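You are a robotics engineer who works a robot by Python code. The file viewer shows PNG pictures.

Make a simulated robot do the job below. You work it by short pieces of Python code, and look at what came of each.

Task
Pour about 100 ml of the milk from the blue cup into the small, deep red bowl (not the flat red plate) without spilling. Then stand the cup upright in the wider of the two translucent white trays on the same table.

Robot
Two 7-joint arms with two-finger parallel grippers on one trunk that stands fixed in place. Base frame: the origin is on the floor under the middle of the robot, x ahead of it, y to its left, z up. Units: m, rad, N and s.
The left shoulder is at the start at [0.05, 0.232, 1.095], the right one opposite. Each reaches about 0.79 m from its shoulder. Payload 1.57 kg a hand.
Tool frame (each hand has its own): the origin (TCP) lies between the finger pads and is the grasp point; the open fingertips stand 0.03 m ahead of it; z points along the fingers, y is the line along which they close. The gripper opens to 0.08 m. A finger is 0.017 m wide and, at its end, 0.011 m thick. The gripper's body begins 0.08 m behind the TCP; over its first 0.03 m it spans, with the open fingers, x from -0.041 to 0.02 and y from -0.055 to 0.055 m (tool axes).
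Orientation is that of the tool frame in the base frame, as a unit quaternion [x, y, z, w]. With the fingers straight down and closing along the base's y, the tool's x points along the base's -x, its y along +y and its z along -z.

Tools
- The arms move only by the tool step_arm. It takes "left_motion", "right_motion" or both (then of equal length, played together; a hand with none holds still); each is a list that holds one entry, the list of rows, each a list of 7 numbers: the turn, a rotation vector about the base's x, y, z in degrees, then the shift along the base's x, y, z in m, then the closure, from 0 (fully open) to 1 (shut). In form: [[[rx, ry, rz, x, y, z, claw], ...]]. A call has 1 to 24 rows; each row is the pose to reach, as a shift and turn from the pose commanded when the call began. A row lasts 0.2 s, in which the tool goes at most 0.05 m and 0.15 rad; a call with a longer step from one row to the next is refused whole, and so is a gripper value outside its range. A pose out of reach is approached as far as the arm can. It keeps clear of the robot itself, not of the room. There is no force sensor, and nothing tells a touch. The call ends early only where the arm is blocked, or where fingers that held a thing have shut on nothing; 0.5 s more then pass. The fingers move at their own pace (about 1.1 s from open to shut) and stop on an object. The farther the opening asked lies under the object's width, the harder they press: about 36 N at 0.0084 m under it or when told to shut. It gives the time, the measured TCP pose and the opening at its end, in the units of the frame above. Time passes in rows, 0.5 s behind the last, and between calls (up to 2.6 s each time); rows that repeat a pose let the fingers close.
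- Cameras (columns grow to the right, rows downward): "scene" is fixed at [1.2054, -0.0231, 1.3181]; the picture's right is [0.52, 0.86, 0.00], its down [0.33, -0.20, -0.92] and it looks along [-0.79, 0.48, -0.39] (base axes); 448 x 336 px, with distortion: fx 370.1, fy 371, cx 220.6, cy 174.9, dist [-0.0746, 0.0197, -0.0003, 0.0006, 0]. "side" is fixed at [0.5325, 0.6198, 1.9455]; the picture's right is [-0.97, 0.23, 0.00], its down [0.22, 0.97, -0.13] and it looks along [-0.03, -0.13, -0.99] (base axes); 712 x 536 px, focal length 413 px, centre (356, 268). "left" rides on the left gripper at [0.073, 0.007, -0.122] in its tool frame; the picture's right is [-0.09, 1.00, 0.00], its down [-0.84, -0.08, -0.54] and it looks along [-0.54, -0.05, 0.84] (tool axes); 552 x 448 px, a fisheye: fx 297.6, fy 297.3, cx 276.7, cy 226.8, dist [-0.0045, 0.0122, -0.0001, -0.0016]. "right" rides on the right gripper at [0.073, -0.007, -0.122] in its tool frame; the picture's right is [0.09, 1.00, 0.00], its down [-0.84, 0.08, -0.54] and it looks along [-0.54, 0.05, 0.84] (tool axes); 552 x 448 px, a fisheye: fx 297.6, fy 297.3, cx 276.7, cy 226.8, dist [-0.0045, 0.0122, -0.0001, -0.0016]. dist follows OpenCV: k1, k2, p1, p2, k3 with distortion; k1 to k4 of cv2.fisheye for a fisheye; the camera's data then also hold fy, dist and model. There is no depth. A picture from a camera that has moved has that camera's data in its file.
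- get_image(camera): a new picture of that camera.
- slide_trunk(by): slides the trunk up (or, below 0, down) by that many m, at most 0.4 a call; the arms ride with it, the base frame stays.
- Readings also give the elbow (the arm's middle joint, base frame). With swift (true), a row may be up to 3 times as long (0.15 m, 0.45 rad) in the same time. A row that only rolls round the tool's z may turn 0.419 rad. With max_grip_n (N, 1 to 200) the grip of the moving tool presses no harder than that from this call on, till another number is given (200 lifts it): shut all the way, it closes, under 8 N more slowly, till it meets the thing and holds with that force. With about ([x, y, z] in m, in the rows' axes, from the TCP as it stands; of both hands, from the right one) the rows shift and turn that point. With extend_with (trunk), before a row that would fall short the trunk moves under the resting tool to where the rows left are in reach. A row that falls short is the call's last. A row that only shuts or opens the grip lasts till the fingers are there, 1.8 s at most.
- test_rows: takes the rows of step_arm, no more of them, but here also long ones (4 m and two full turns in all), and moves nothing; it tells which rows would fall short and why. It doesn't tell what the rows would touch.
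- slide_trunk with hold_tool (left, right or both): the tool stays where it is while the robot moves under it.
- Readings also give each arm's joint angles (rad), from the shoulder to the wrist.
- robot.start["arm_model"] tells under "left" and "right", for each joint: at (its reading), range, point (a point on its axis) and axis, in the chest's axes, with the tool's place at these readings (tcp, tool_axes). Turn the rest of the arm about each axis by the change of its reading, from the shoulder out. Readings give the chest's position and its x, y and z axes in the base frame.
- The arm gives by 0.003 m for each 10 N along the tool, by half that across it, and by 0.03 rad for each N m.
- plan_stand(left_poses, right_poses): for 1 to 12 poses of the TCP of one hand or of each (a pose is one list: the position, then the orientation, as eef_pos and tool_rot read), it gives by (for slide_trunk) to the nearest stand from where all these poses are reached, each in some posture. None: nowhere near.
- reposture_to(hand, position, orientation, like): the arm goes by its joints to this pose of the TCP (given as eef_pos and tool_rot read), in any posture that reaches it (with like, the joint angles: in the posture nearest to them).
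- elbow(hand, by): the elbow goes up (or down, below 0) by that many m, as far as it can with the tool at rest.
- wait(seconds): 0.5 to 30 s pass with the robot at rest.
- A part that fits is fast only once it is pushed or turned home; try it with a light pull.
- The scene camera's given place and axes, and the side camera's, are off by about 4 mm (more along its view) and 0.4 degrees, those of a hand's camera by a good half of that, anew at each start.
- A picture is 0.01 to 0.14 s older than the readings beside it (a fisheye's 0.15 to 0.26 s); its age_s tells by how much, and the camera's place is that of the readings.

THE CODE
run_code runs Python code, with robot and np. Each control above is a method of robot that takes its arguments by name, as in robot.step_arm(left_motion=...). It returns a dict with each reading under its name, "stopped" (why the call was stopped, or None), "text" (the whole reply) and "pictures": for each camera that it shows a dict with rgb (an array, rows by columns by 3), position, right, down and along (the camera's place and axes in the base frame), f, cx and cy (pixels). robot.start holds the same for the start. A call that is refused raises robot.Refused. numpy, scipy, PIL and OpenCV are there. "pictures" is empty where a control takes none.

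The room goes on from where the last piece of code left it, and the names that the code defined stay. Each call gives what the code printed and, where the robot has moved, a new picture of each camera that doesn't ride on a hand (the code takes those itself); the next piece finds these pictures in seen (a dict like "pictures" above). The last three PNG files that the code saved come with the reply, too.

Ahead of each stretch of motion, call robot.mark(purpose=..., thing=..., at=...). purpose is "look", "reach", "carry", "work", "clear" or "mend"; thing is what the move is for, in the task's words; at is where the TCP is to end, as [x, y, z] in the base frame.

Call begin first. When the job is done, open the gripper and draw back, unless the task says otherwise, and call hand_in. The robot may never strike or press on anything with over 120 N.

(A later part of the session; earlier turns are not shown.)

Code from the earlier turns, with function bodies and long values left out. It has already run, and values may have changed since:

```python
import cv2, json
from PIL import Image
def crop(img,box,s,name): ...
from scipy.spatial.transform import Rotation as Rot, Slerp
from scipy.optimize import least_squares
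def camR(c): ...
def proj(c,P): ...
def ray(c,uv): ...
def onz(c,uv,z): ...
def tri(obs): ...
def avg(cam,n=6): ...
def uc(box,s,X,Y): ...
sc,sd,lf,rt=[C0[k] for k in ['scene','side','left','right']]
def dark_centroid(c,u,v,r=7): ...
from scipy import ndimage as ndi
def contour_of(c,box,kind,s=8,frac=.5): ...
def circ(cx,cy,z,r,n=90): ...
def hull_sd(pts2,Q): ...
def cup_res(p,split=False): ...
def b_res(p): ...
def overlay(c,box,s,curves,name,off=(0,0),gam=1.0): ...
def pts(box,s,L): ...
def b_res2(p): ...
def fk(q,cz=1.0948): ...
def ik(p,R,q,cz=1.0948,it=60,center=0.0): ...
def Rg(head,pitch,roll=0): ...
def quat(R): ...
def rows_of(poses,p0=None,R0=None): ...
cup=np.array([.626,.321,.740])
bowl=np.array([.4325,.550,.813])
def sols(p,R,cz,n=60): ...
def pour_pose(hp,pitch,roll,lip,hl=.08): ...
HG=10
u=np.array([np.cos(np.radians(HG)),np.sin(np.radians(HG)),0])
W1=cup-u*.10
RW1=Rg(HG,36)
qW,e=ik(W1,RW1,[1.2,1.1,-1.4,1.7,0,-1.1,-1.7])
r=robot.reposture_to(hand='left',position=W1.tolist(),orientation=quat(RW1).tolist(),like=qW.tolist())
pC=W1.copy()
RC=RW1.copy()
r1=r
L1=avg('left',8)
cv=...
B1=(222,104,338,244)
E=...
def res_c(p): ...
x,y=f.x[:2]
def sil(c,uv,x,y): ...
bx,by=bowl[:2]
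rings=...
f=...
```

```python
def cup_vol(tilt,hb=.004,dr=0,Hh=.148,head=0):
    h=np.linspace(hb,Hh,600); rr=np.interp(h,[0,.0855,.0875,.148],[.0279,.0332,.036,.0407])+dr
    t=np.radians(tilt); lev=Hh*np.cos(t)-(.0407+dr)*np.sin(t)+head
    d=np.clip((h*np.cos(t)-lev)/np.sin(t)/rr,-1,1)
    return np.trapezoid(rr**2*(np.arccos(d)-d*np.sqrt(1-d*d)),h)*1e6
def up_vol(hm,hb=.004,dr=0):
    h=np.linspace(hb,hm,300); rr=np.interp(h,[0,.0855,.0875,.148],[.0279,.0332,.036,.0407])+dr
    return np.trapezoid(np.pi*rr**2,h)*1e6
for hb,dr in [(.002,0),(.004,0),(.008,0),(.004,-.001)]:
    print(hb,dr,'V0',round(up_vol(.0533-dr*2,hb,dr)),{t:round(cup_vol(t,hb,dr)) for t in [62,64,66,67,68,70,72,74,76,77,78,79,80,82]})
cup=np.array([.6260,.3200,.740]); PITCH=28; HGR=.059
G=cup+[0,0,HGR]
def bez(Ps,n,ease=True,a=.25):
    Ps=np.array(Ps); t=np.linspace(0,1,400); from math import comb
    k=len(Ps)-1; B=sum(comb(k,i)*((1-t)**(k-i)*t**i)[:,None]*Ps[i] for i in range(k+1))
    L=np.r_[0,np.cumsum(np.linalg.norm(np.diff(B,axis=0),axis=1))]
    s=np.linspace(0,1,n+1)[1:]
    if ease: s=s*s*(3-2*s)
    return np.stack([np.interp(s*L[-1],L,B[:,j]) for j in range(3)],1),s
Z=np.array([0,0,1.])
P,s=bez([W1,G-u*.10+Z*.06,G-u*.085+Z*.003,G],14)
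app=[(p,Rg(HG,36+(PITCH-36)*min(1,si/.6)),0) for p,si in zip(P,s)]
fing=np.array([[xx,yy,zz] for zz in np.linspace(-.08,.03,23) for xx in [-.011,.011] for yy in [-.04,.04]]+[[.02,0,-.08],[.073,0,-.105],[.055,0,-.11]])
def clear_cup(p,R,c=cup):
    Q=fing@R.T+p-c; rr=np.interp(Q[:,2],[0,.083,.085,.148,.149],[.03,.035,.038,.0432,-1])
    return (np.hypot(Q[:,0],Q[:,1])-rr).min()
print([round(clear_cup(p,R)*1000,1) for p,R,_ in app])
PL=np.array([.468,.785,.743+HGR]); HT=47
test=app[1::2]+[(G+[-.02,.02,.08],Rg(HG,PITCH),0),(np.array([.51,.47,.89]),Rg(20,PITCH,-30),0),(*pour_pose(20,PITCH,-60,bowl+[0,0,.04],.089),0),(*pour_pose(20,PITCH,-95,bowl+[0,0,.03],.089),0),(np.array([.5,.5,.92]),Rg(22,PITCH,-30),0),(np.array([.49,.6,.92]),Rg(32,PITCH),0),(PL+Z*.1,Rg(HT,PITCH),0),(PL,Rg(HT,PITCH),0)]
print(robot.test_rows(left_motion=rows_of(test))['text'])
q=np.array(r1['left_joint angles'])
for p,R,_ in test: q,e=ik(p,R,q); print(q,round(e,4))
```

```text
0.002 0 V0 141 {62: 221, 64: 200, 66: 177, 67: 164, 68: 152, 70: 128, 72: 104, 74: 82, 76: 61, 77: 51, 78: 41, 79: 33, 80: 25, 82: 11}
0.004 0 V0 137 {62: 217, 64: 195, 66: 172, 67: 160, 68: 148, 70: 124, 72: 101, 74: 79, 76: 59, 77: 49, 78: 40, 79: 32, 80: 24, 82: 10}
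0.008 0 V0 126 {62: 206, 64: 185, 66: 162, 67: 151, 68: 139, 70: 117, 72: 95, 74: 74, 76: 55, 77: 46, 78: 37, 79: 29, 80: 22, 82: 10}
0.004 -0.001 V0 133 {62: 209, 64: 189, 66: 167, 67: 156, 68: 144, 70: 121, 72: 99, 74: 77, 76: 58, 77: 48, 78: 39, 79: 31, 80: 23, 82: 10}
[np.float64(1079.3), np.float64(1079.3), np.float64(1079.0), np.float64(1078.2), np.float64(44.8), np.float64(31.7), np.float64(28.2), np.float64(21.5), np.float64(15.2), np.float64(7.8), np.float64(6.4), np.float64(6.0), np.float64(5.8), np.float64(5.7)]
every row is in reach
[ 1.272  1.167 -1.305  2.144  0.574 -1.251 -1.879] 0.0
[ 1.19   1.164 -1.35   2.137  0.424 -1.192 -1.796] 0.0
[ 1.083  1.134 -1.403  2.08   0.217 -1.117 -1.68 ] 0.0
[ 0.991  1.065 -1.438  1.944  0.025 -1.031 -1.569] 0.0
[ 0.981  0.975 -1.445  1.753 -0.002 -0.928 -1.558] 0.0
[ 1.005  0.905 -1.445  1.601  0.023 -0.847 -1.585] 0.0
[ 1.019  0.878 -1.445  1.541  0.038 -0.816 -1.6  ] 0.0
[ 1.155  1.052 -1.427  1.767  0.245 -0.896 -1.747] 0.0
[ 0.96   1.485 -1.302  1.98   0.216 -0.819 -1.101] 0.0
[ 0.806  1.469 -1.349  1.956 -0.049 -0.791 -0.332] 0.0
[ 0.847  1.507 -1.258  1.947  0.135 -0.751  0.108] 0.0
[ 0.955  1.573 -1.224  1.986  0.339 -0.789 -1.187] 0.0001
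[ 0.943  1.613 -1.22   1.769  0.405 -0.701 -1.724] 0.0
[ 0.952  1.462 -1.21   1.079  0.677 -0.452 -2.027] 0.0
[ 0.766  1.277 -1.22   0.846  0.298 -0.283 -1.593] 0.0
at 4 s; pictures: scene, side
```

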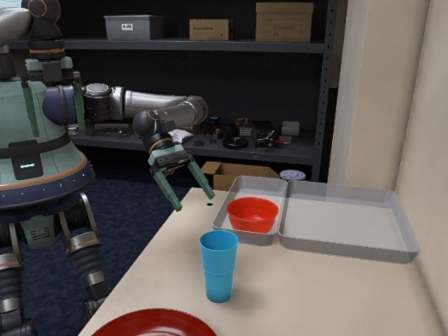

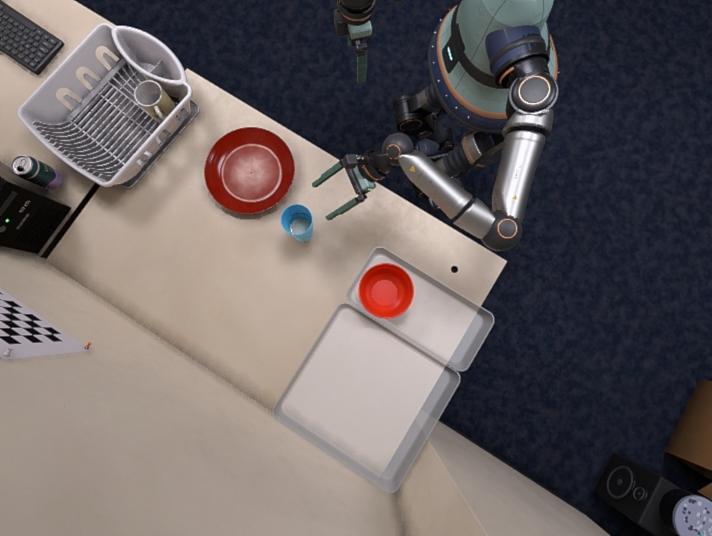

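```python
def go(poses,**kw):
    global pC,RC,last
    r=robot.step_arm(left_motion=rows_of(poses),**kw); last=r
    pC,RC=poses[-1][0].copy(),poses[-1][1].copy()
    Rm=Rot.from_quat(r['left_tool_rot']).as_matrix()
    print('t',r['time'],'stopped',r['stopped'],'err mm',(np.array(r['left_eef_pos'])-pC)*1000,'deg',np.degrees(Rot.from_matrix(Rm@RC.T).as_rotvec()),'open',r['left_opening'],'q',r['left_joint angles'],'chest',r['chest position'])
    return r
robot.mark(purpose='reach',thing='blue cup',at=G.tolist())
r=go(app); print(r['text'])
L2=avg('left',6)
x,y=cup[:2]
cv=[(circ(x,y,.888,.0428),(255,255,0)),(circ(x,y,.826,.038),(255,0,0)),(circ(x,y,.740,.030),(0,255,0))]
_=overlay(L2,(0,0,552,448),2,cv,'a.png')
```

```text
t 6.7 stopped None err mm [-0.2 -1.2  0.1] deg [-0.111 -0.154  0.234] open 0.0802 q [0.998, 0.874, -1.414, 1.541, 0.035, -0.819, -1.614] chest [-0.0003, 0.0007, 1.0948]
time: 6.7
left_eef_pos: [0.6258, 0.3188, 0.7991]
left_tool_rot: [0.853, 0.077, 0.514, -0.045]
left_opening: 0.0802
left_joint angles: [0.998, 0.874, -1.414, 1.541, 0.035, -0.819, -1.614]
left_elbow: [0.2248, 0.4437, 0.9866]
right_eef_pos: [0.4055, 0.0656, 1.1394]
right_tool_rot: [0.001, 1.0, 0.001, 0.0]
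right_opening: 0.08
right_joint angles: [2.042, -0.129, -1.304, 0.995, -1.262, 1.976, -1.888]
right_elbow: [0.3061, -0.174, 1.2316]
left joints allow a turn about the tool's z of: [2.094, -4.538]
trunk travel left (down, up): [-0.263, 0.179]
chest position: [-0.0003, 0.0007, 1.0948]
chest axes: [[1.0, 0.0, 0.0], [0.0, 1.0, 0.0], [0.0, 0.0, 1.0]]
at 7 s; pictures: scene, side, a.png
```

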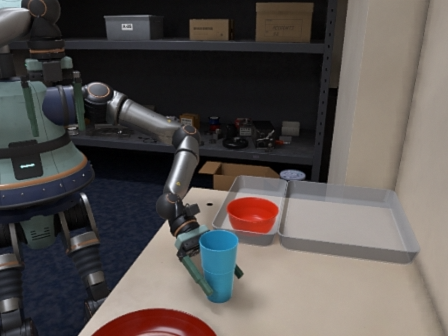

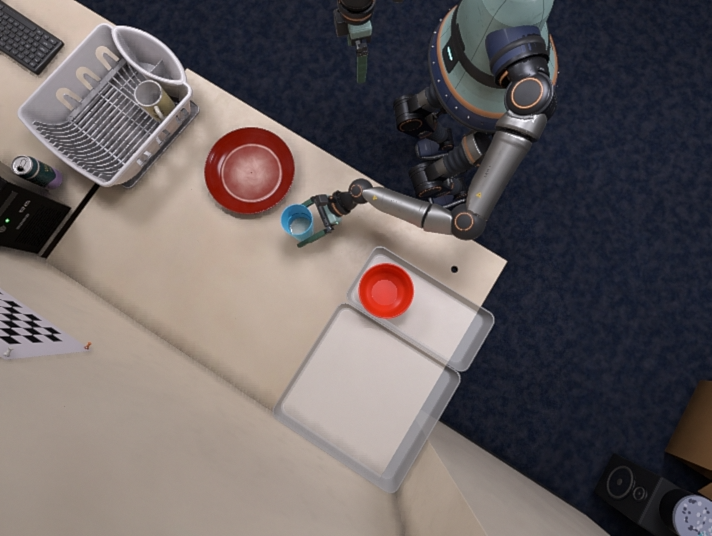

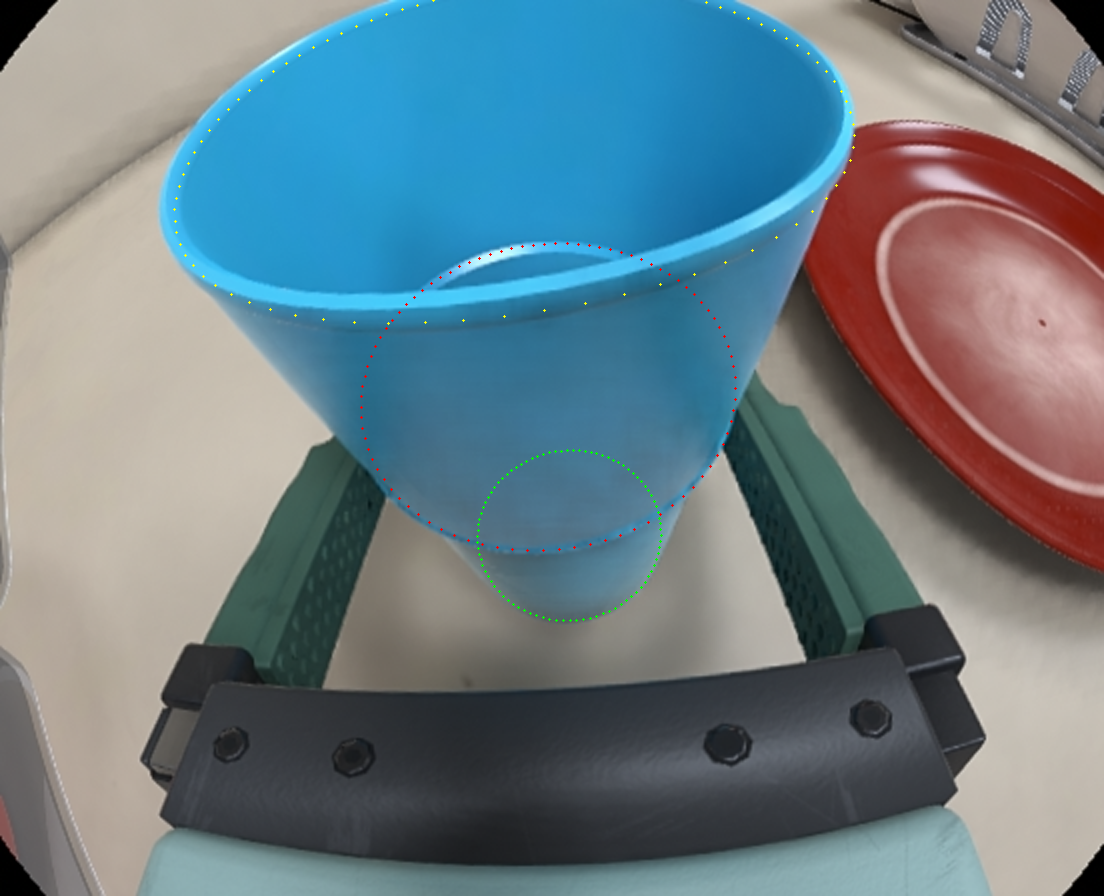

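```python
r_pre=r
r=go([(pC,RC,1)],max_grip_n=22); r_grip=r
L3=avg('left',6)
_=overlay(L3,(0,0,552,448),2,cv,'a.png')
```

```text
t 7.7 stopped None err mm [-0.2 -1.2  0.1] deg [-0.058 -0.09   0.127] open 0.0685 q [0.998, 0.874, -1.414, 1.541, 0.035, -0.819, -1.614] chest [-0.0003, 0.0007, 1.0948]
at 8 s; pictures: scene, side, a.png
```

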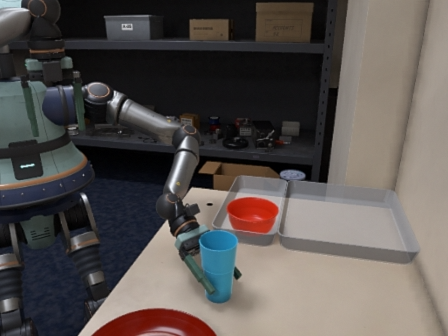

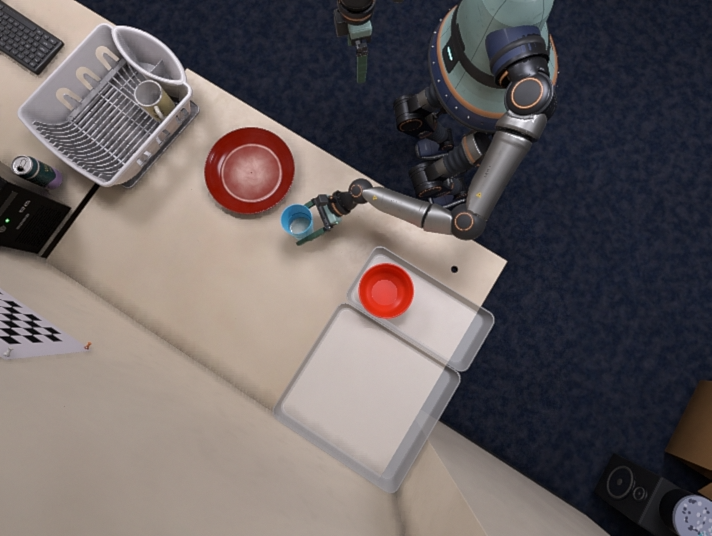

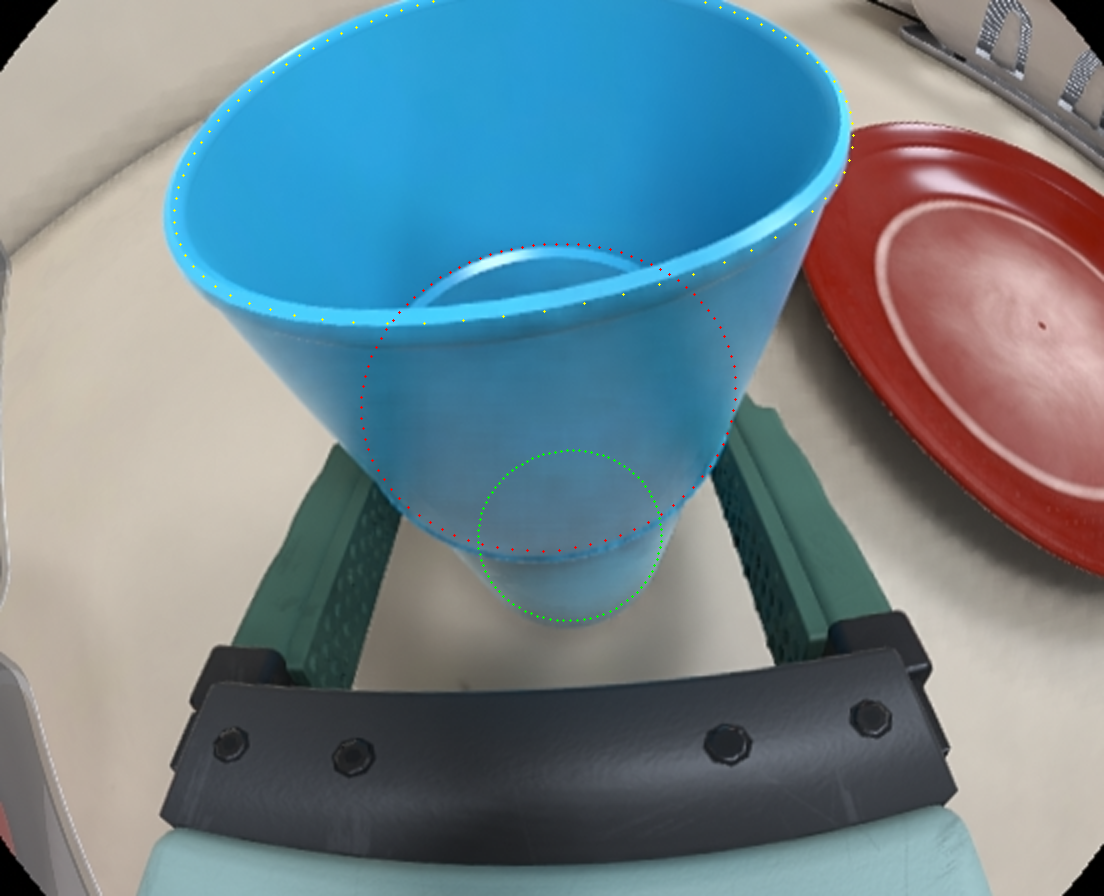

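```python
def edge_pts(c,P,feat,k=5,mode='edge',sign=0):
    # P: ordered 3D curve; search along image normal
    uv=proj(c,P); T=np.gradient(uv,axis=0); N=np.stack([T[:,1],-T[:,0]],1); N/=np.linalg.norm(N,axis=1,keepdims=True)
    ts=np.arange(-k,k+.01,.25); S=uv[:,None]+N[:,None]*ts[None,:,None]
    V=ndi.map_coordinates(feat,[S[...,1],S[...,0]],order=1,mode='nearest')
    D=ndi.gaussian_filter1d(V,3,axis=1,order=1,mode='nearest'); D=np.abs(D) if sign==0 else sign*D
    j=D.argmax(1); Q=S[np.arange(len(j)),j]; w=D.max(1)
    ok=(j>1)&(j<len(ts)-2)&(Q[:,1]>3)&(uv[:,1]>3)&(Q[:,0]>3)&(w>.35)
    return Q[ok]
def arc(z,r,a0,a1,n=40):
    a=np.radians(np.linspace(a0,a1,n)+HG); return np.stack([r*np.cos(a),r*np.sin(a),np.full(n,z)],1)
def toolpose(c):
    # tool pose from the camera's (more digits), through the fixed mount
    R=camR(c).T@MOUNT_R.T; return c['position']-R@MOUNT_p,R
Ms=[];Mp=[]
for c,rr in [(lf,robot.start),(L1,r1),(L2,r_pre),(L3,r_grip)]:
    R=Rot.from_quat(rr['left_tool_rot']).as_matrix(); Ms.append(R.T@camR(c).T); Mp.append(R.T@(c['position']-rr['left_eef_pos']))
MOUNT_R=Rot.from_matrix(np.array(Ms)).mean().as_matrix(); MOUNT_p=np.mean(Mp,0); print(np.array(Mp)*1000)
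DIM=np.array([.1485,.0432,.0410,.0855,.0382,.030])  # H, Rout, Rin, hstep, Rstep, Rbase
def curves(D): return [(D[0],D[1],(-115,115)),(D[0],D[1],(145,215)),(D[0],D[2],(100,320)),(D[3],D[4],(125,235)),(0.001,D[5],(125,235))]
def track(c,o,Rc,D=None,freeD=False,ks=(3,2.5,2.5),Q0=None):
    D=DIM.copy() if D is None else D.copy(); im=c['f32']; Y=ndi.gaussian_filter(im@[.3,.59,.11],.7); Rr=ndi.gaussian_filter(im[...,0],.7)
    p=np.zeros(5)
    def T(p,P): return P@(Rc@Rot.from_rotvec([p[3],p[4],0]).as_matrix()).T+o+p[:3]
    for it,k in enumerate(ks):
        Qs=Q0 if (Q0 is not None and it==0) else [edge_pts(c,T(p,arc(z,r,*aa)),Rr if i in(0,4) else Y,k) for i,(z,r,aa) in enumerate(curves(D))]
        def res(v):
            DD=v[5:] if freeD else D
            out=[hull_sd(proj(c,T(v,circ(0,0,z,r,240))),Q) for (z,r,_),Q in zip(curves(DD),Qs) if len(Q)]
            if freeD: out+= [v[3:5]*1e4,[v[2]*3000],(DD-DIM)*500]
            return np.concatenate(out)
        f=least_squares(res,np.r_[p,D] if freeD else p,x_scale=.001,loss='soft_l1',f_scale=.4); p=f.x[:5]
        if freeD: D=f.x[5:]
    return o+p[:3],Rc@Rot.from_rotvec([p[3],p[4],0]).as_matrix(),D,np.median(np.abs(f.fun)),Qs
def showcup(c,o,Rc,Qs,name,extra=[]):
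    im=overlay(c,(0,0,552,448),2,[(circ(0,0,z,r,120)@Rc.T+o,(255,255,0)) for z,r,_ in curves(DIM)]+extra,None)
    for Q in Qs:
        for q in Q: cv2.circle(im,(int(round(q[0]*2+.5)),int(round(q[1]*2+.5))),1,(255,0,255),-1)
    Image.fromarray(im).save(name)
pp=lambda L: pts((0,0),2,L)
o2,R2,D2,e,Qs=track(L2,cup,np.eye(3),freeD=True,ks=(3,2.5,2.5,2.5),Q0=[pp([(161,205),(190,130),(300,38),(800,33),(855,120)]),pp([(360,310),(560,289),(700,254)]),pp([(360,294),(560,273),(700,239),(177,205),(842,120)]),pp([(540,552),(450,539),(660,518)]),pp([(570,621),(510,606),(630,600)])])
print(o2*1000,R2[:,2],D2*1000,e); DIM=D2
showcup(L2,o2,R2,Qs,'a.png')
o3,R3,_,e,Qs=track(L3,o2,R2,ks=(3,2.5,2.5,2.5),Q0=[pp([(165,212),(196,130),(300,43),(800,38),(852,130)]),pp([(360,326),(560,306),(700,268)]),pp([(360,310),(560,290),(700,253),(181,212),(839,130)]),pp([(540,560),(456,547),(660,526)]),pp([(570,626),(512,610),(632,604)])])
print(o3*1000,np.degrees(R3[:2,2]),e); showcup(L3,o3,R3,Qs,'b.png')
pt,Rt=toolpose(L3); o_t=Rt.T@(o3-pt); Rc_t=Rt.T@R3; print(o_t,Rc_t[:,2])
```

```text
[[  71.8      6.3   -122.4  ]
 [  71.784    6.05  -121.394]
 [  72.934    5.27  -120.044]
 [  72.822    5.367 -120.122]]
[624.114 320.383 740.017] [0. 0. 1.] [150.907  42.094  40.637  88.527  37.694  29.192] 0.2671570648628574
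[623.136 319.566 738.841] [0.164 0.287] 0.5112785575903445
[-0.055 -0.001  0.025] [ 0.886 -0.003 -0.464]
at 8 s; pictures: a.png, b.png
```

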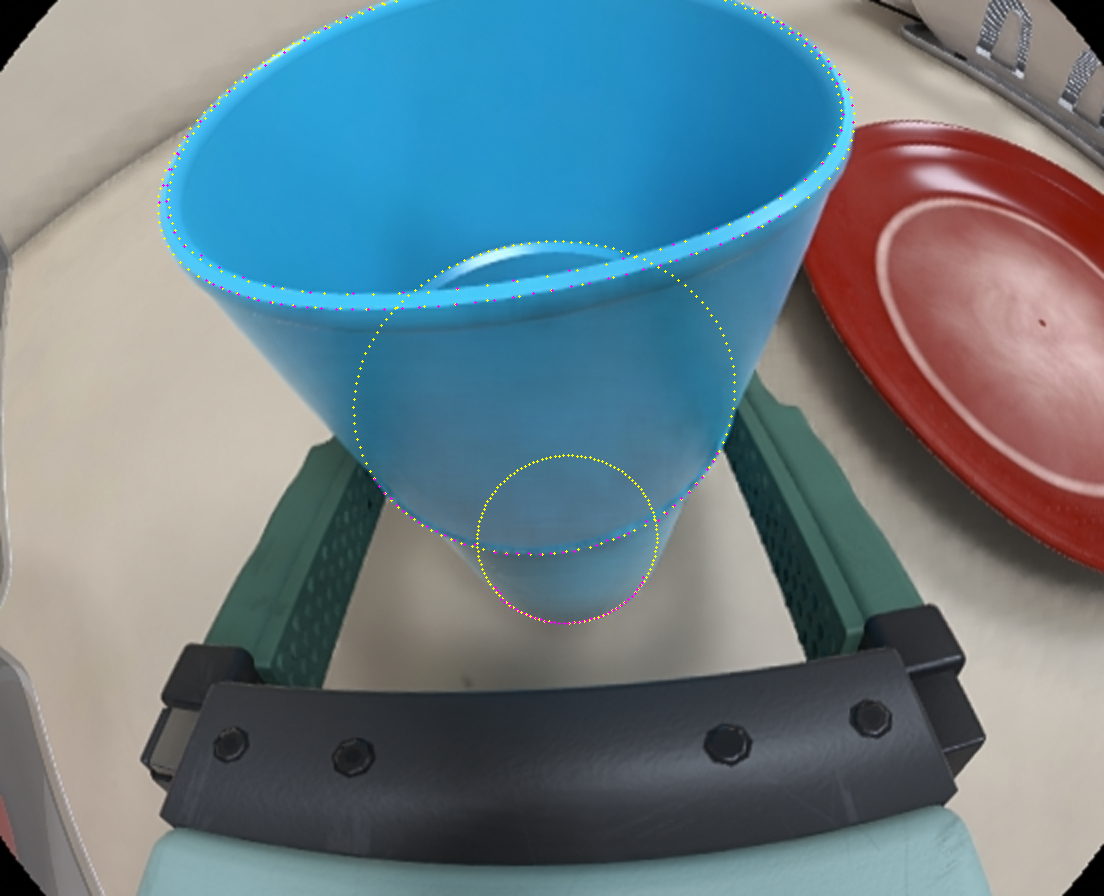

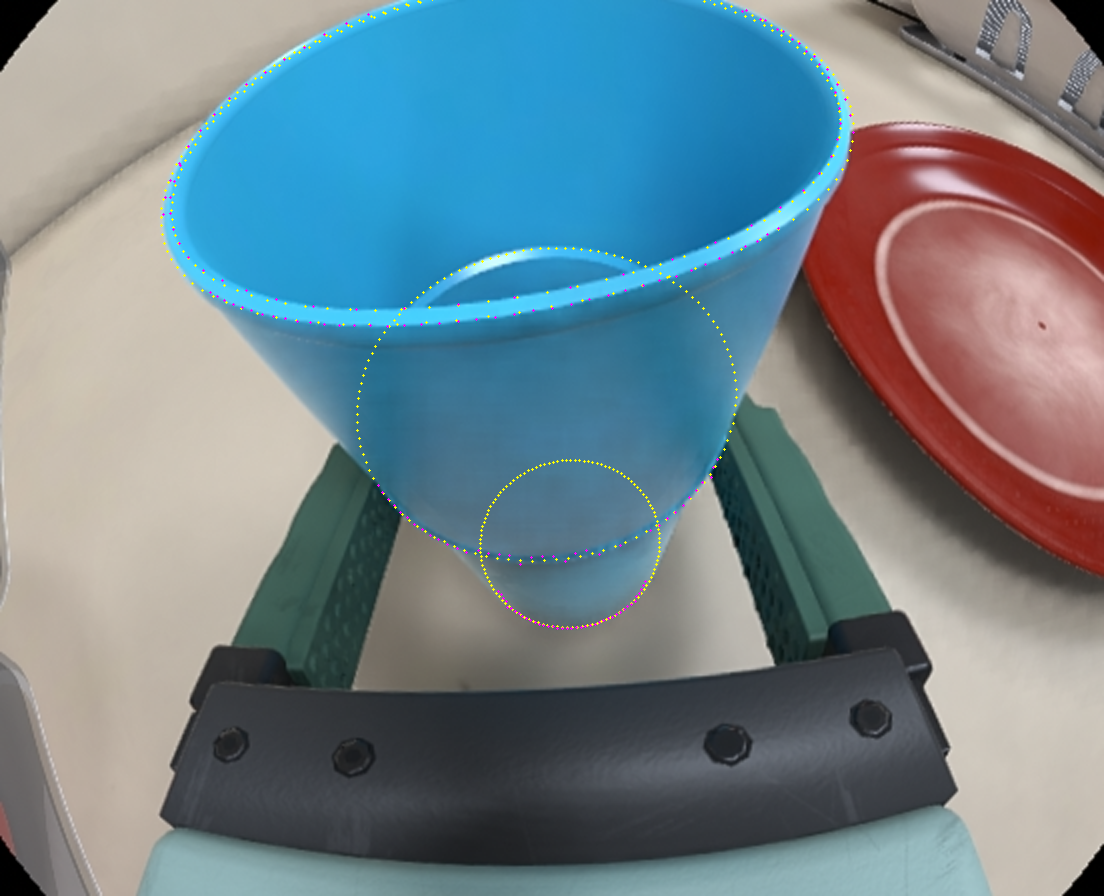

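```python
from scipy.optimize import brentq
bowl=np.array([.4324,.550,.820])
NT=np.array([[.424,.413],[.548,.541],[.274,.822],[.144,.683]]); WT=np.array([[.559,.545],[.813,.803],[.535,1.081],[.275,.82]])
obs=[circ(bowl[0],bowl[1],z,r,120) for z,r in [(.82,.077),(.81,.074),(.795,.068)]]
for Tt in (NT,WT):
    for i in range(4):
        S=np.linspace(Tt[i],Tt[(i+1)%4],80)
        for z in (.79,.775,.76): obs.append(np.c_[S,np.full(80,z)])
from scipy.spatial import cKDTree
OBS=cKDTree(np.vstack(obs))
cupS=np.vstack([circ(0,0,h,np.interp(h,[0,.083,.085,.149],[.03,.035,.038,.0432]),40) for h in np.linspace(0,.149,30)]+[circ(0,0,0,r,30) for r in (.01,.02)])
handS=np.array([[xx,yy,zz] for zz in np.linspace(-.08,.03,12) for xx in [-.011,.011] for yy in [-.052,.052]]+[[xx,yy,zz] for zz in (-.08,-.095,-.11) for xx in (-.041,-.01,.02) for yy in np.linspace(-.055,.055,9)])
handS=np.vstack([handS]+[circ(0,0,z,.05,24) for z in np.linspace(-.115,-.24,12)])
def clr(p,R):
    Cc=(cupS@Rc_t.T+o_t)@R.T+p
    return round(OBS.query(Cc)[0].min()*1000),round(OBS.query(handS@R.T+p)[0].min()*1000),round((Cc[:,2].min()-.74)*1000)
def tilt_of(R): return np.degrees(np.arccos((R@Rc_t[:,2])[2]))
def lip_of(p,R):
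    a=R@Rc_t[:,2]; dn=-Z+a*a[2]; dn/=np.linalg.norm(dn); return p+R@o_t+a*DIM[0]+dn*.041
HP=18
def roll_for(t): return brentq(lambda ro: tilt_of(Rg(HP,PITCH,ro))-t,-120,-2)
def ppose(t):
    R=Rg(HP,PITCH,roll_for(t)); a=R@Rc_t[:,2]; d=np.r_[a[:2],0]; d/=np.linalg.norm(d)
    lip=bowl-d*np.interp(t,[40,55,66,80],[.034,.024,.016,.016])+Z*np.interp(t,[40,55,66,70,80],[.105,.070,.042,.034,.023])
    return lip-lip_of(np.zeros(3),R),R
for t in [40,55,60,66,69,72,75,78,80]:
    p,R=ppose(t); print(t,round(roll_for(t),1),p,clr(p,R))
T1=56
P55,R55=ppose(T1)
P,s=bez([G,G+Z*.085,P55+[.05,-.055,.012],P55],21)
sm=lambda v: np.clip(v,0,1)**2*(3-2*np.clip(v,0,1))
carry=[(p,Rg(HG+(HP-HG)*sm((i-1)/19),PITCH,roll_for(T1)*sm((i-7)/13)),1) for i,p in enumerate(P)]
for p,R,_ in carry: print(p,round(tilt_of(R),1),clr(p,R))
print(robot.test_rows(left_motion=rows_of(carry+[(*ppose(t),1) for t in (66,72,80)]))['text'])
```

```text
40 -45.3 [0.495 0.443 0.882] (43, 23, 76)
55 -62.8 [0.503 0.451 0.872] (34, 14, 72)
60 -68.7 [0.505 0.455 0.868] (28, 11, 71)
66 -75.8 [0.506 0.461 0.863] (19, 9, 71)
69 -79.5 [0.508 0.463 0.862] (16, 10, 72)
72 -83.1 [0.509 0.465 0.863] (15, 12, 76)
75 -86.8 [0.511 0.467 0.864] (15, 14, 80)
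78 -90.6 [0.512 0.47  0.866] (15, 16, 85)
80 -93.1 [0.513 0.472 0.867] (15, 17, 88)
[0.626 0.32  0.8  ] 0.4 (173, 100, 0)
[0.626 0.32  0.805] 0.4 (174, 101, 4)
[0.625 0.321 0.811] 0.4 (173, 103, 11)
[0.624 0.322 0.82 ] 0.4 (172, 105, 19)
[0.622 0.324 0.83 ] 0.4 (169, 107, 30)
[0.618 0.329 0.841] 0.4 (164, 109, 40)
[0.612 0.335 0.851] 0.4 (156, 109, 50)
[0.604 0.344 0.86 ] 0.4 (145, 108, 59)
[0.594 0.354 0.866] 1.2 (133, 103, 65)
[0.584 0.365 0.871] 3.8 (121, 96, 69)
[0.573 0.376 0.874] 7.8 (110, 89, 70)
[0.562 0.387 0.876] 12.9 (99, 82, 70)
[0.552 0.398 0.877] 18.8 (90, 75, 70)
[0.542 0.409 0.877] 25.1 (81, 63, 69)
[0.533 0.419 0.876] 31.6 (70, 52, 69)
[0.525 0.428 0.875] 37.8 (59, 42, 69)
[0.517 0.436 0.874] 43.6 (50, 31, 69)
[0.511 0.442 0.873] 48.6 (42, 23, 70)
[0.507 0.447 0.872] 52.5 (37, 18, 71)
[0.504 0.45  0.871] 55.1 (34, 15, 72)
[0.503 0.451 0.871] 56.0 (33, 14, 72)
every row is in reach
at 8 s; pictures: scene, side
```

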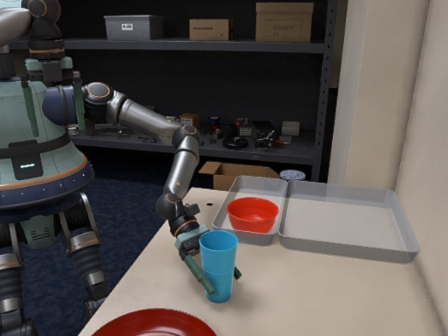

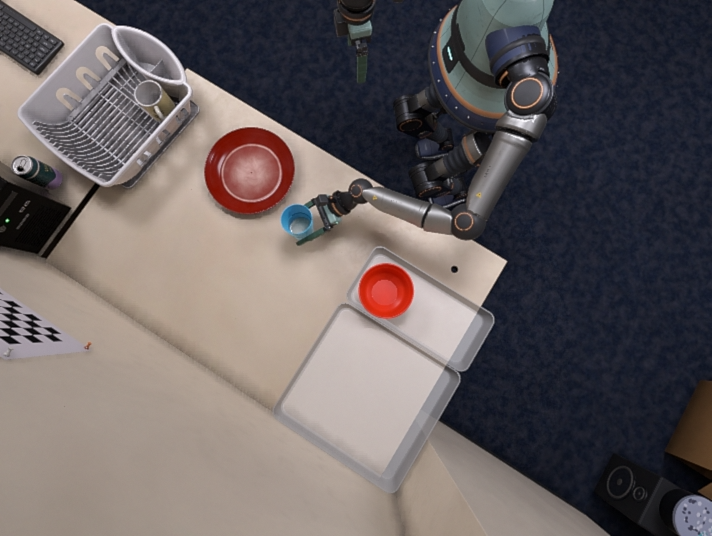

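```python
def ppose(t):
    R=Rg(HP,PITCH,roll_for(t)); a=R@Rc_t[:,2]; d=np.r_[a[:2],0]; d/=np.linalg.norm(d)
    lip=bowl-d*np.interp(t,[40,55,66,80],[.034,.024,.016,.016])
    p=lip-lip_of(np.zeros(3),R); p[2]=np.interp(t,[40,56,67,80],[.885,.876,.868,.868])
    return p,R
for t in [56,66,69,72,75,78,80]:
    p,R=ppose(t); print(t,p,clr(p,R),lip_of(p,R)-bowl)
P55,R55=ppose(T1)
P,s=bez([G,G+Z*.085,P55+[.05,-.055,.012],P55],21)
carry=[(p,Rg(HG+(HP-HG)*sm((i-1)/19),PITCH,roll_for(T1)*sm((i-7)/13)),1) for i,p in enumerate(P)]
robot.mark(purpose='carry',thing='blue cup',at=P55.tolist())
r=go(carry); r4=r
L4=avg('left',6)
pt,Rt=toolpose(L4)
o4,R4,_,e,Qs=track(L4,pt+Rt@o_t,Rt@Rc_t,ks=(6,4,3,2.5))
print(Rt.T@(o4-pt)*1000,o_t*1000,Rt.T@R4[:,2],Rc_t[:,2],'tilt',np.degrees(np.arccos(R4[2,2])),tilt_of(Rt),e)
showcup(L4,o4,R4,Qs,'a.png',[(circ(*bowl,.077),(0,255,0))])
```

```text
56 [0.503 0.451 0.876] (37, 16, 77) [ 0.013 -0.019  0.073]
66 [0.506 0.461 0.869] (25, 12, 77) [ 0.01  -0.013  0.048]
69 [0.508 0.463 0.868] (22, 13, 79) [ 0.01  -0.012  0.042]
72 [0.509 0.465 0.868] (20, 14, 81) [ 0.01  -0.012  0.037]
75 [0.511 0.467 0.868] (19, 16, 84) [ 0.011 -0.012  0.032]
78 [0.512 0.47  0.868] (17, 17, 87) [ 0.011 -0.012  0.027]
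80 [0.513 0.472 0.868] (16, 17, 88) [ 0.011 -0.011  0.024]
t 12.2 stopped None err mm [-0.09  -0.469 -0.4  ] deg [-0.112  0.189  0.185] open 0.0678 q [0.798, 1.47, -1.183, 2.019, 0.15, -0.833, -0.475] chest [-0.0002, 0.0009, 1.0948]
[-55.052  -1.036  25.032] [-54.975  -0.929  25.08 ] [ 0.886 -0.002 -0.464] [ 0.886 -0.003 -0.464] tilt 55.92999670432146 55.95189488479389 0.4863529865561702
at 12 s; pictures: scene, side, a.png
```

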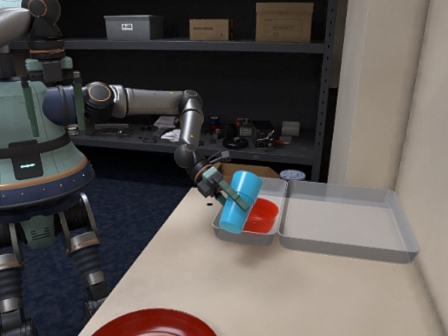

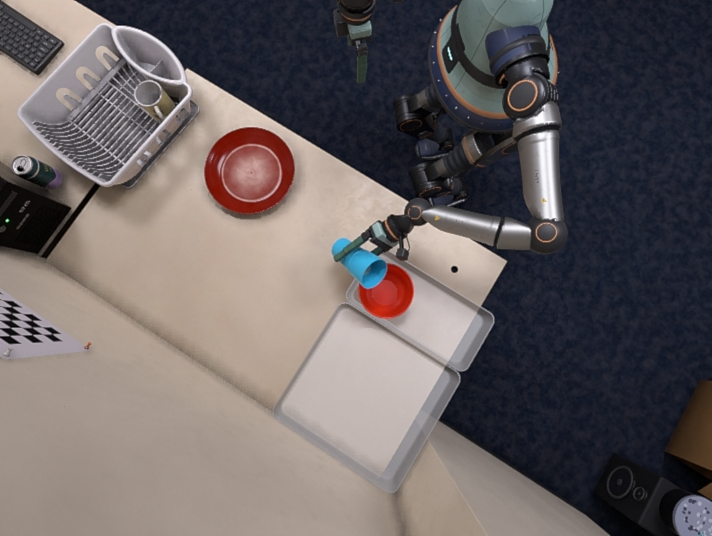

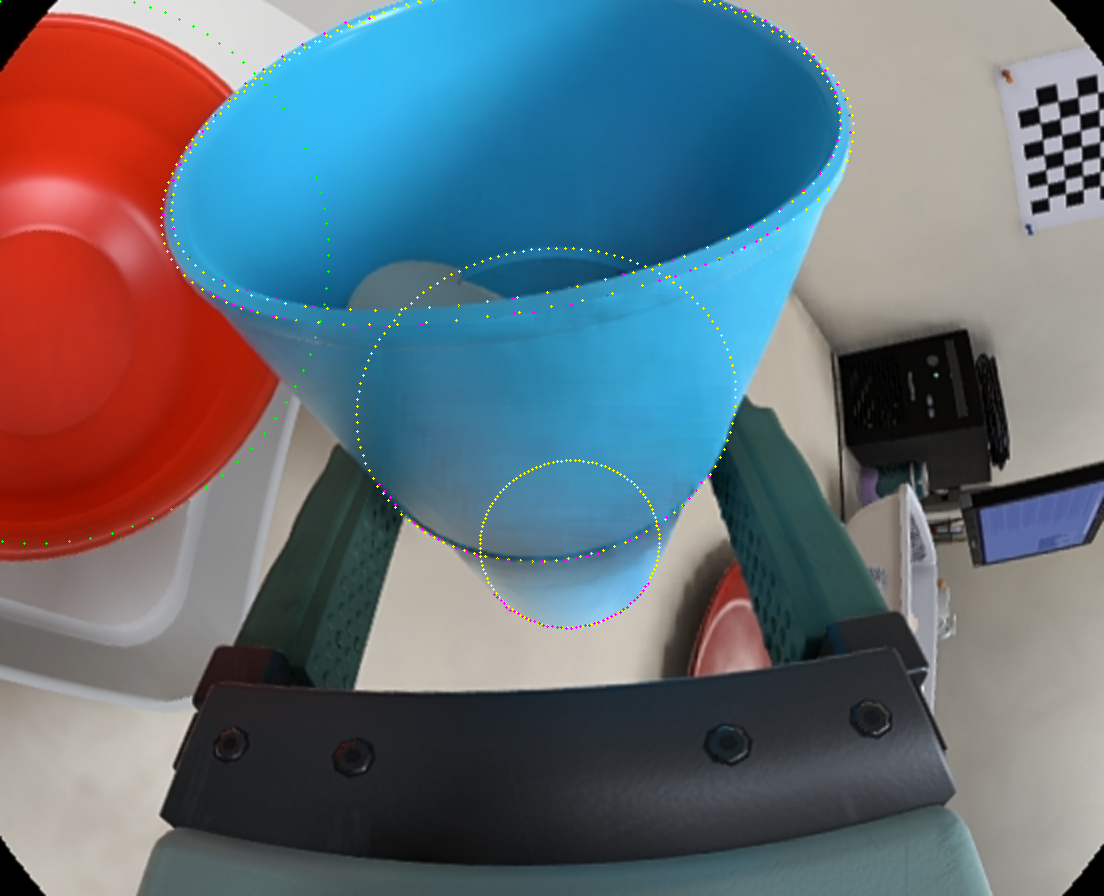

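```python
B4=(0,0,170,300)
im=L4['f32'][0:300,0:170]; g=im@[.3,.59,.11]; 
hp_=ndi.gaussian_filter(g,1)-ndi.gaussian_filter(g,6)
crop(L4['rgb'],B4,4,'a.png')
Image.fromarray(cv2.resize(np.clip(128+hp_*25,0,255).astype(np.uint8),None,fx=4,fy=4,interpolation=cv2.INTER_CUBIC)).save('b.png')
crop(L4['rgb'],(160,110,330,175),7,'c.png')
S4=avg('side',4); SC4=avg('scene',4); RT4=avg('right',6)
```

```text
at 12 s; pictures: a.png, b.png, c.png
```

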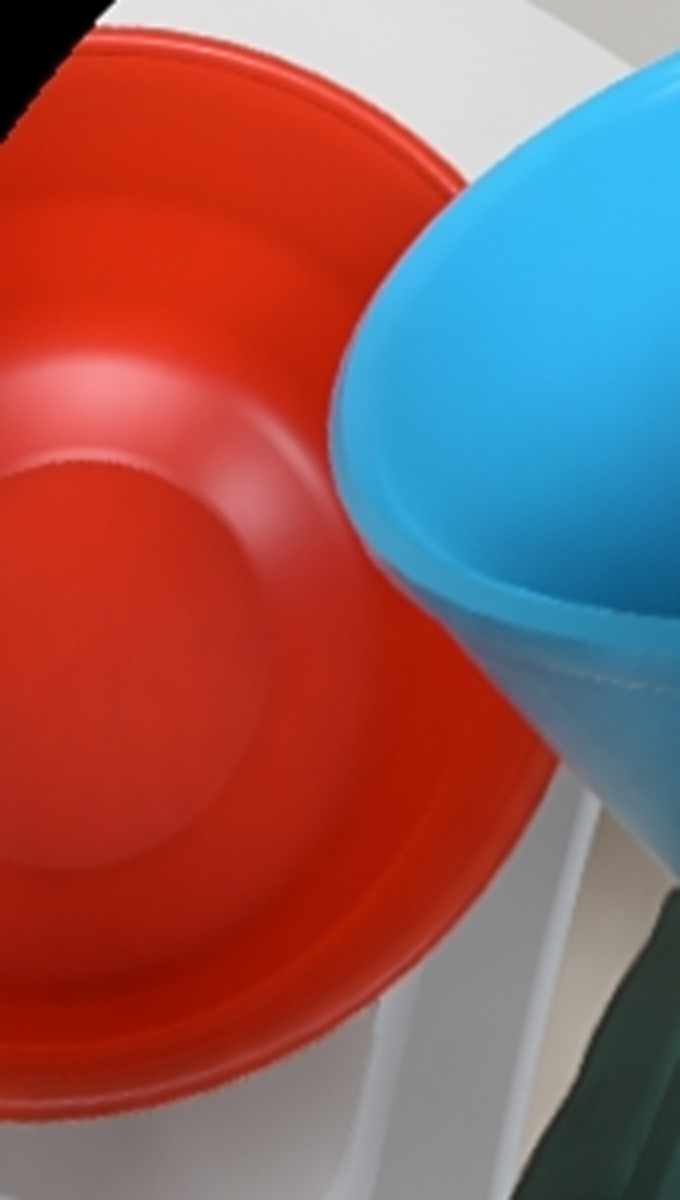

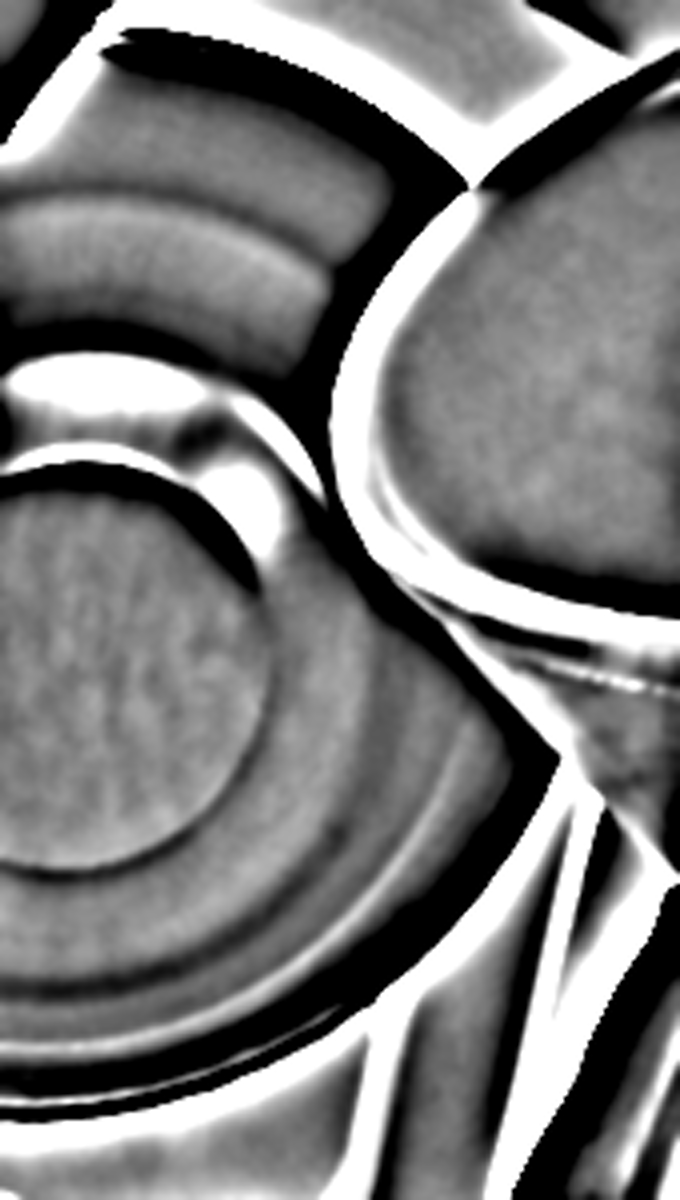

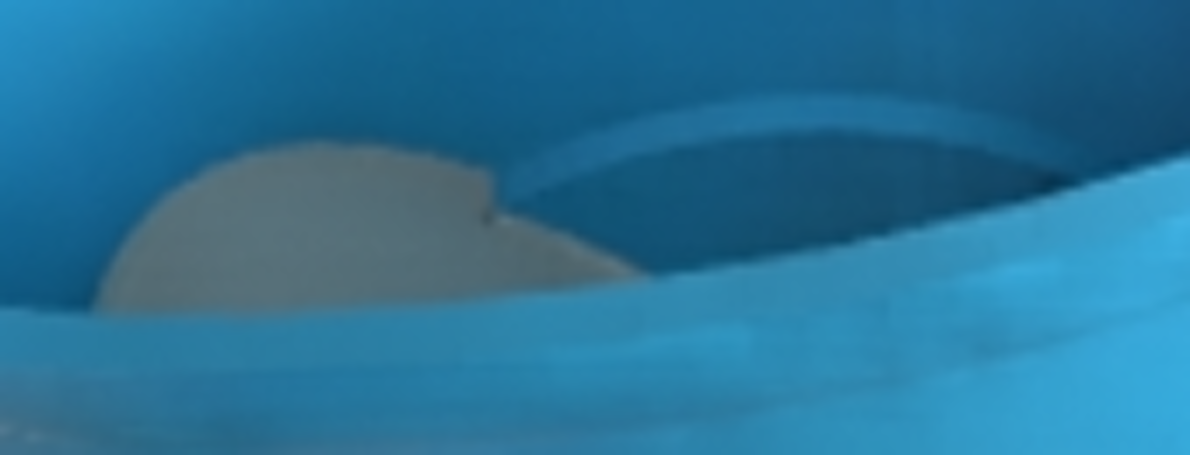

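```python
add={'floor':[(80,462),(170,483),(240,550),(269,660),(240,775),(160,848),(60,870),(10,473)],
'knee':[(90,352),(240,398),(320,480),(372,680),(325,825),(200,945),(50,982)],
'upper':[(100,193),(220,212),(320,262),(455,765),(380,890),(250,1000),(50,1052)],
'rim':[(120,27),(290,62),(400,125),(460,180),(550,775),(470,908),(370,1005),(200,1094),(30,1122)]}
RG={k:rings[k]+[(L4,pts(B4,4,add[k]))] for k in rings}
RG['rim']=RG['rim']+[(sc,pts((170,160),5,[(283,247),(543,250),(413,185),(413,311)])),(sd,pts((260,180),7,[(689,776),(1078,776),(883,582),(883,970)]))]
cams=[lf,L1,L4,sd,sc]
def rb(p):
    out=[]
    for i,k in enumerate(RG):
        for c,Q in RG[k]:
            j=[c is cc for cc in cams].index(True)
            out.append(hull_sd(proj(c,circ(p[0],p[1],p[2+2*i],p[3+2*i],180)),Q+p[10+2*j:12+2*j])*(1 if k in('floor','rim') else .4))
    return np.concatenate(out+[p[10:]*.5])
f=least_squares(rb,[.432,.55,.748,.037,.757,.054,.785,.065,.81,.077]+[0]*10,x_scale=[.001]*10+[1]*10)
print(f.x[:10]*1000,f.x[10:],f.fun.std()); BW=f.x.copy()
# milk edge on inner wall
HB=.004
def rin(h): return np.interp(h,[0,.0875,.0890,.1509],[.0277,.0331,.0357,.0400])
def wall_hit(c,uv,o,Rc):
    out=[]
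    for d in ray(c,uv):
        t=np.linspace(.03,.25,4000); Pw=c['position']+t[:,None]*d; Pl=(Pw-o)@Rc
        g=np.hypot(Pl[:,0],Pl[:,1])-rin(Pl[:,2]); j=np.where((g[:-1]<0)&(g[1:]>=0))[0]
        if len(j): out.append(np.r_[Pw[j[0]],Pl[j[0],2]])
    return np.array(out)
def vol_at(level,o,Rc,hb=HB):
    h=np.linspace(hb,DIM[0],800); rr=rin(h); ct=Rc[2,2]; st=np.sqrt(1-ct*ct)
    d=np.clip((h*ct-(level-o[2]))/st/rr,-1,1); return np.trapezoid(rr**2*(np.arccos(d)-d*np.sqrt(1-d*d)),h)*1e6
Wm=wall_hit(L4,pts((160,110),7,[(95,305),(125,238),(180,183),(250,152),(330,141),(420,151),(485,172),(520,218),(580,238),(640,271)]),o4,R4)
print(Wm[:,2:]*1000,[round(vol_at(z,o4,R4)) for z in Wm[:,2]])
print('step',wall_hit(L4,pts((160,110),7,[(820,92),(820,133)]),o4,R4)[:,3])
def hold(t):
    p,R=ppose(t); o=p+R@o_t; Rc=R@Rc_t; return vol_at(lip_of(p,R)[2]+.001,o,Rc)
print({t:round(hold(t)) for t in range(66,82)})
ims=[]
for t in (70,78):
    p,R=ppose(t); c=dict(L4); M=R@MOUNT_R; c.update(position=p+R@MOUNT_p,right=M[:,0],down=M[:,1],along=M[:,2])
    ims.append(overlay(c,(0,0,276,330),2,[(circ(BW[0],BW[1],BW[2+2*i],BW[3+2*i]),(0,255,0)) for i in range(4)],None))
Image.fromarray(np.hstack(ims)).save('a.png')
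```

```text
[427.196 549.926 744.341  37.851 750.976  56.737 784.337  68.249 814.256  77.006] [-1.519 -3.882  2.933  2.785  0.814 -2.631  1.715  0.062 -1.352 -1.307] 0.5907736782698068
[[871.182 104.731]
 [871.615 105.489]
 [871.922 104.803]
 [872.099 102.679]
 [872.291  99.438]
 [872.392  94.838]
 [872.274  90.765]
 [872.428  87.765]
 [873.048  84.461]
 [872.891  79.843]] [133, 136, 138, 139, 140, 140, 140, 141, 144, 143]
step [0.091 0.088]
{66: 184, 67: 171, 68: 159, 69: 147, 70: 134, 71: 122, 72: 110, 73: 99, 74: 87, 75: 76, 76: 65, 77: 55, 78: 46, 79: 37, 80: 28, 81: 20}
at 12 s; pictures: a.png
```

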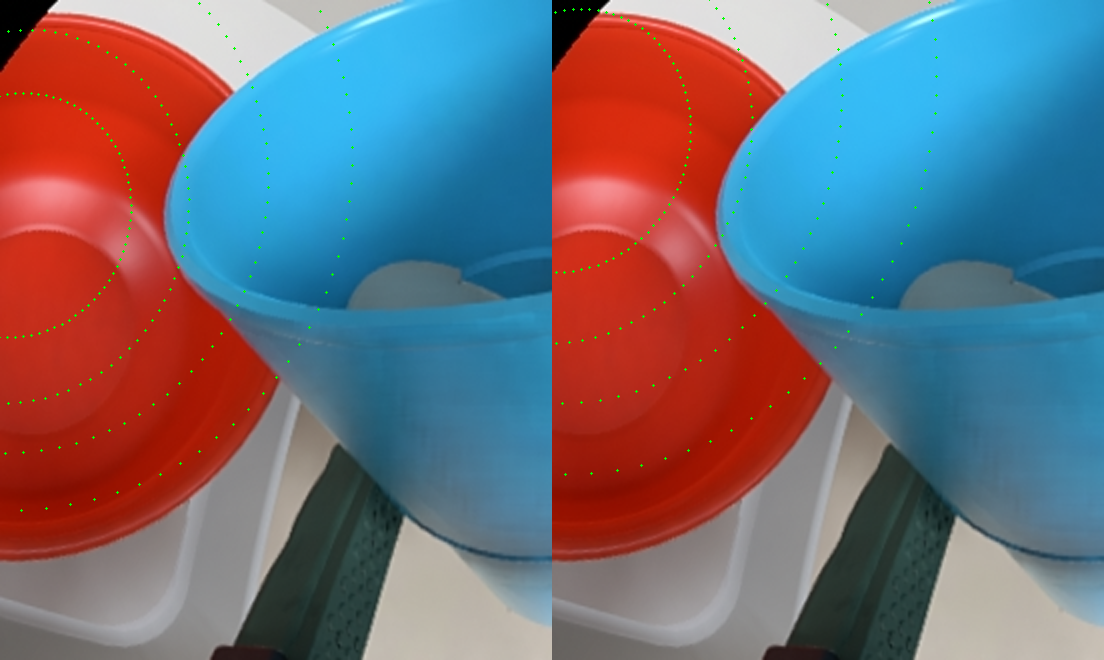

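```python
for c in (sd,S4):
    Q=contour_of(c,(350,255,425,325),'red'); print('bowl edge px',Q[:,0].max(),Q[:,1].max())
ts=[56.6,58.2,60.4,62.6,64.6,66.3,67.7,68.8,69.7,70.5,71.3,72.0,72.7,73.4,74.1,74.8,75.4,76.0,76.5,77.0,77.3,77.5]
pour=[(*ppose(t),1) for t in ts]
robot.mark(purpose='work',thing='milk from the blue cup into the red bowl',at=pour[-1][0].tolist())
r=go(pour); r5=r
L5=avg('left',4)
def measure(c,name):
    pt,Rt=toolpose(c)
    o,Rc,_,e,Qs=track(c,pt+Rt@o_t,Rt@Rc_t,ks=(3,2.5))
    print('in hand',Rt.T@(o-pt)*1000,Rt.T@Rc[:,2],'tilt',np.degrees(np.arccos(Rc[2,2])),tilt_of(Rt),e)
    crop(c['rgb'],(0,0,552,448),2,name); return o,Rc
o5,R5=measure(L5,'a.png')
S5=avg('side',2); crop(S5['rgb'],(320,225,440,335),8,'b.png')
```

```text
bowl edge px 413.1875 318.0625
bowl edge px 413.5625 318.4375
t 16.8 stopped None err mm [0.392 0.473 1.   ] deg [ 0.224 -0.099 -0.249] open 0.0678 q [0.747, 1.457, -1.14, 1.937, 0.136, -0.757, -0.028] chest [-0.0002, 0.0008, 1.0948]
in hand [-55.074  -1.078  25.051] [ 0.886 -0.002 -0.464] tilt 77.41718450731513 77.4729596943861 0.4920794342076533
at 18 s; pictures: scene, side, a.png, b.png
```

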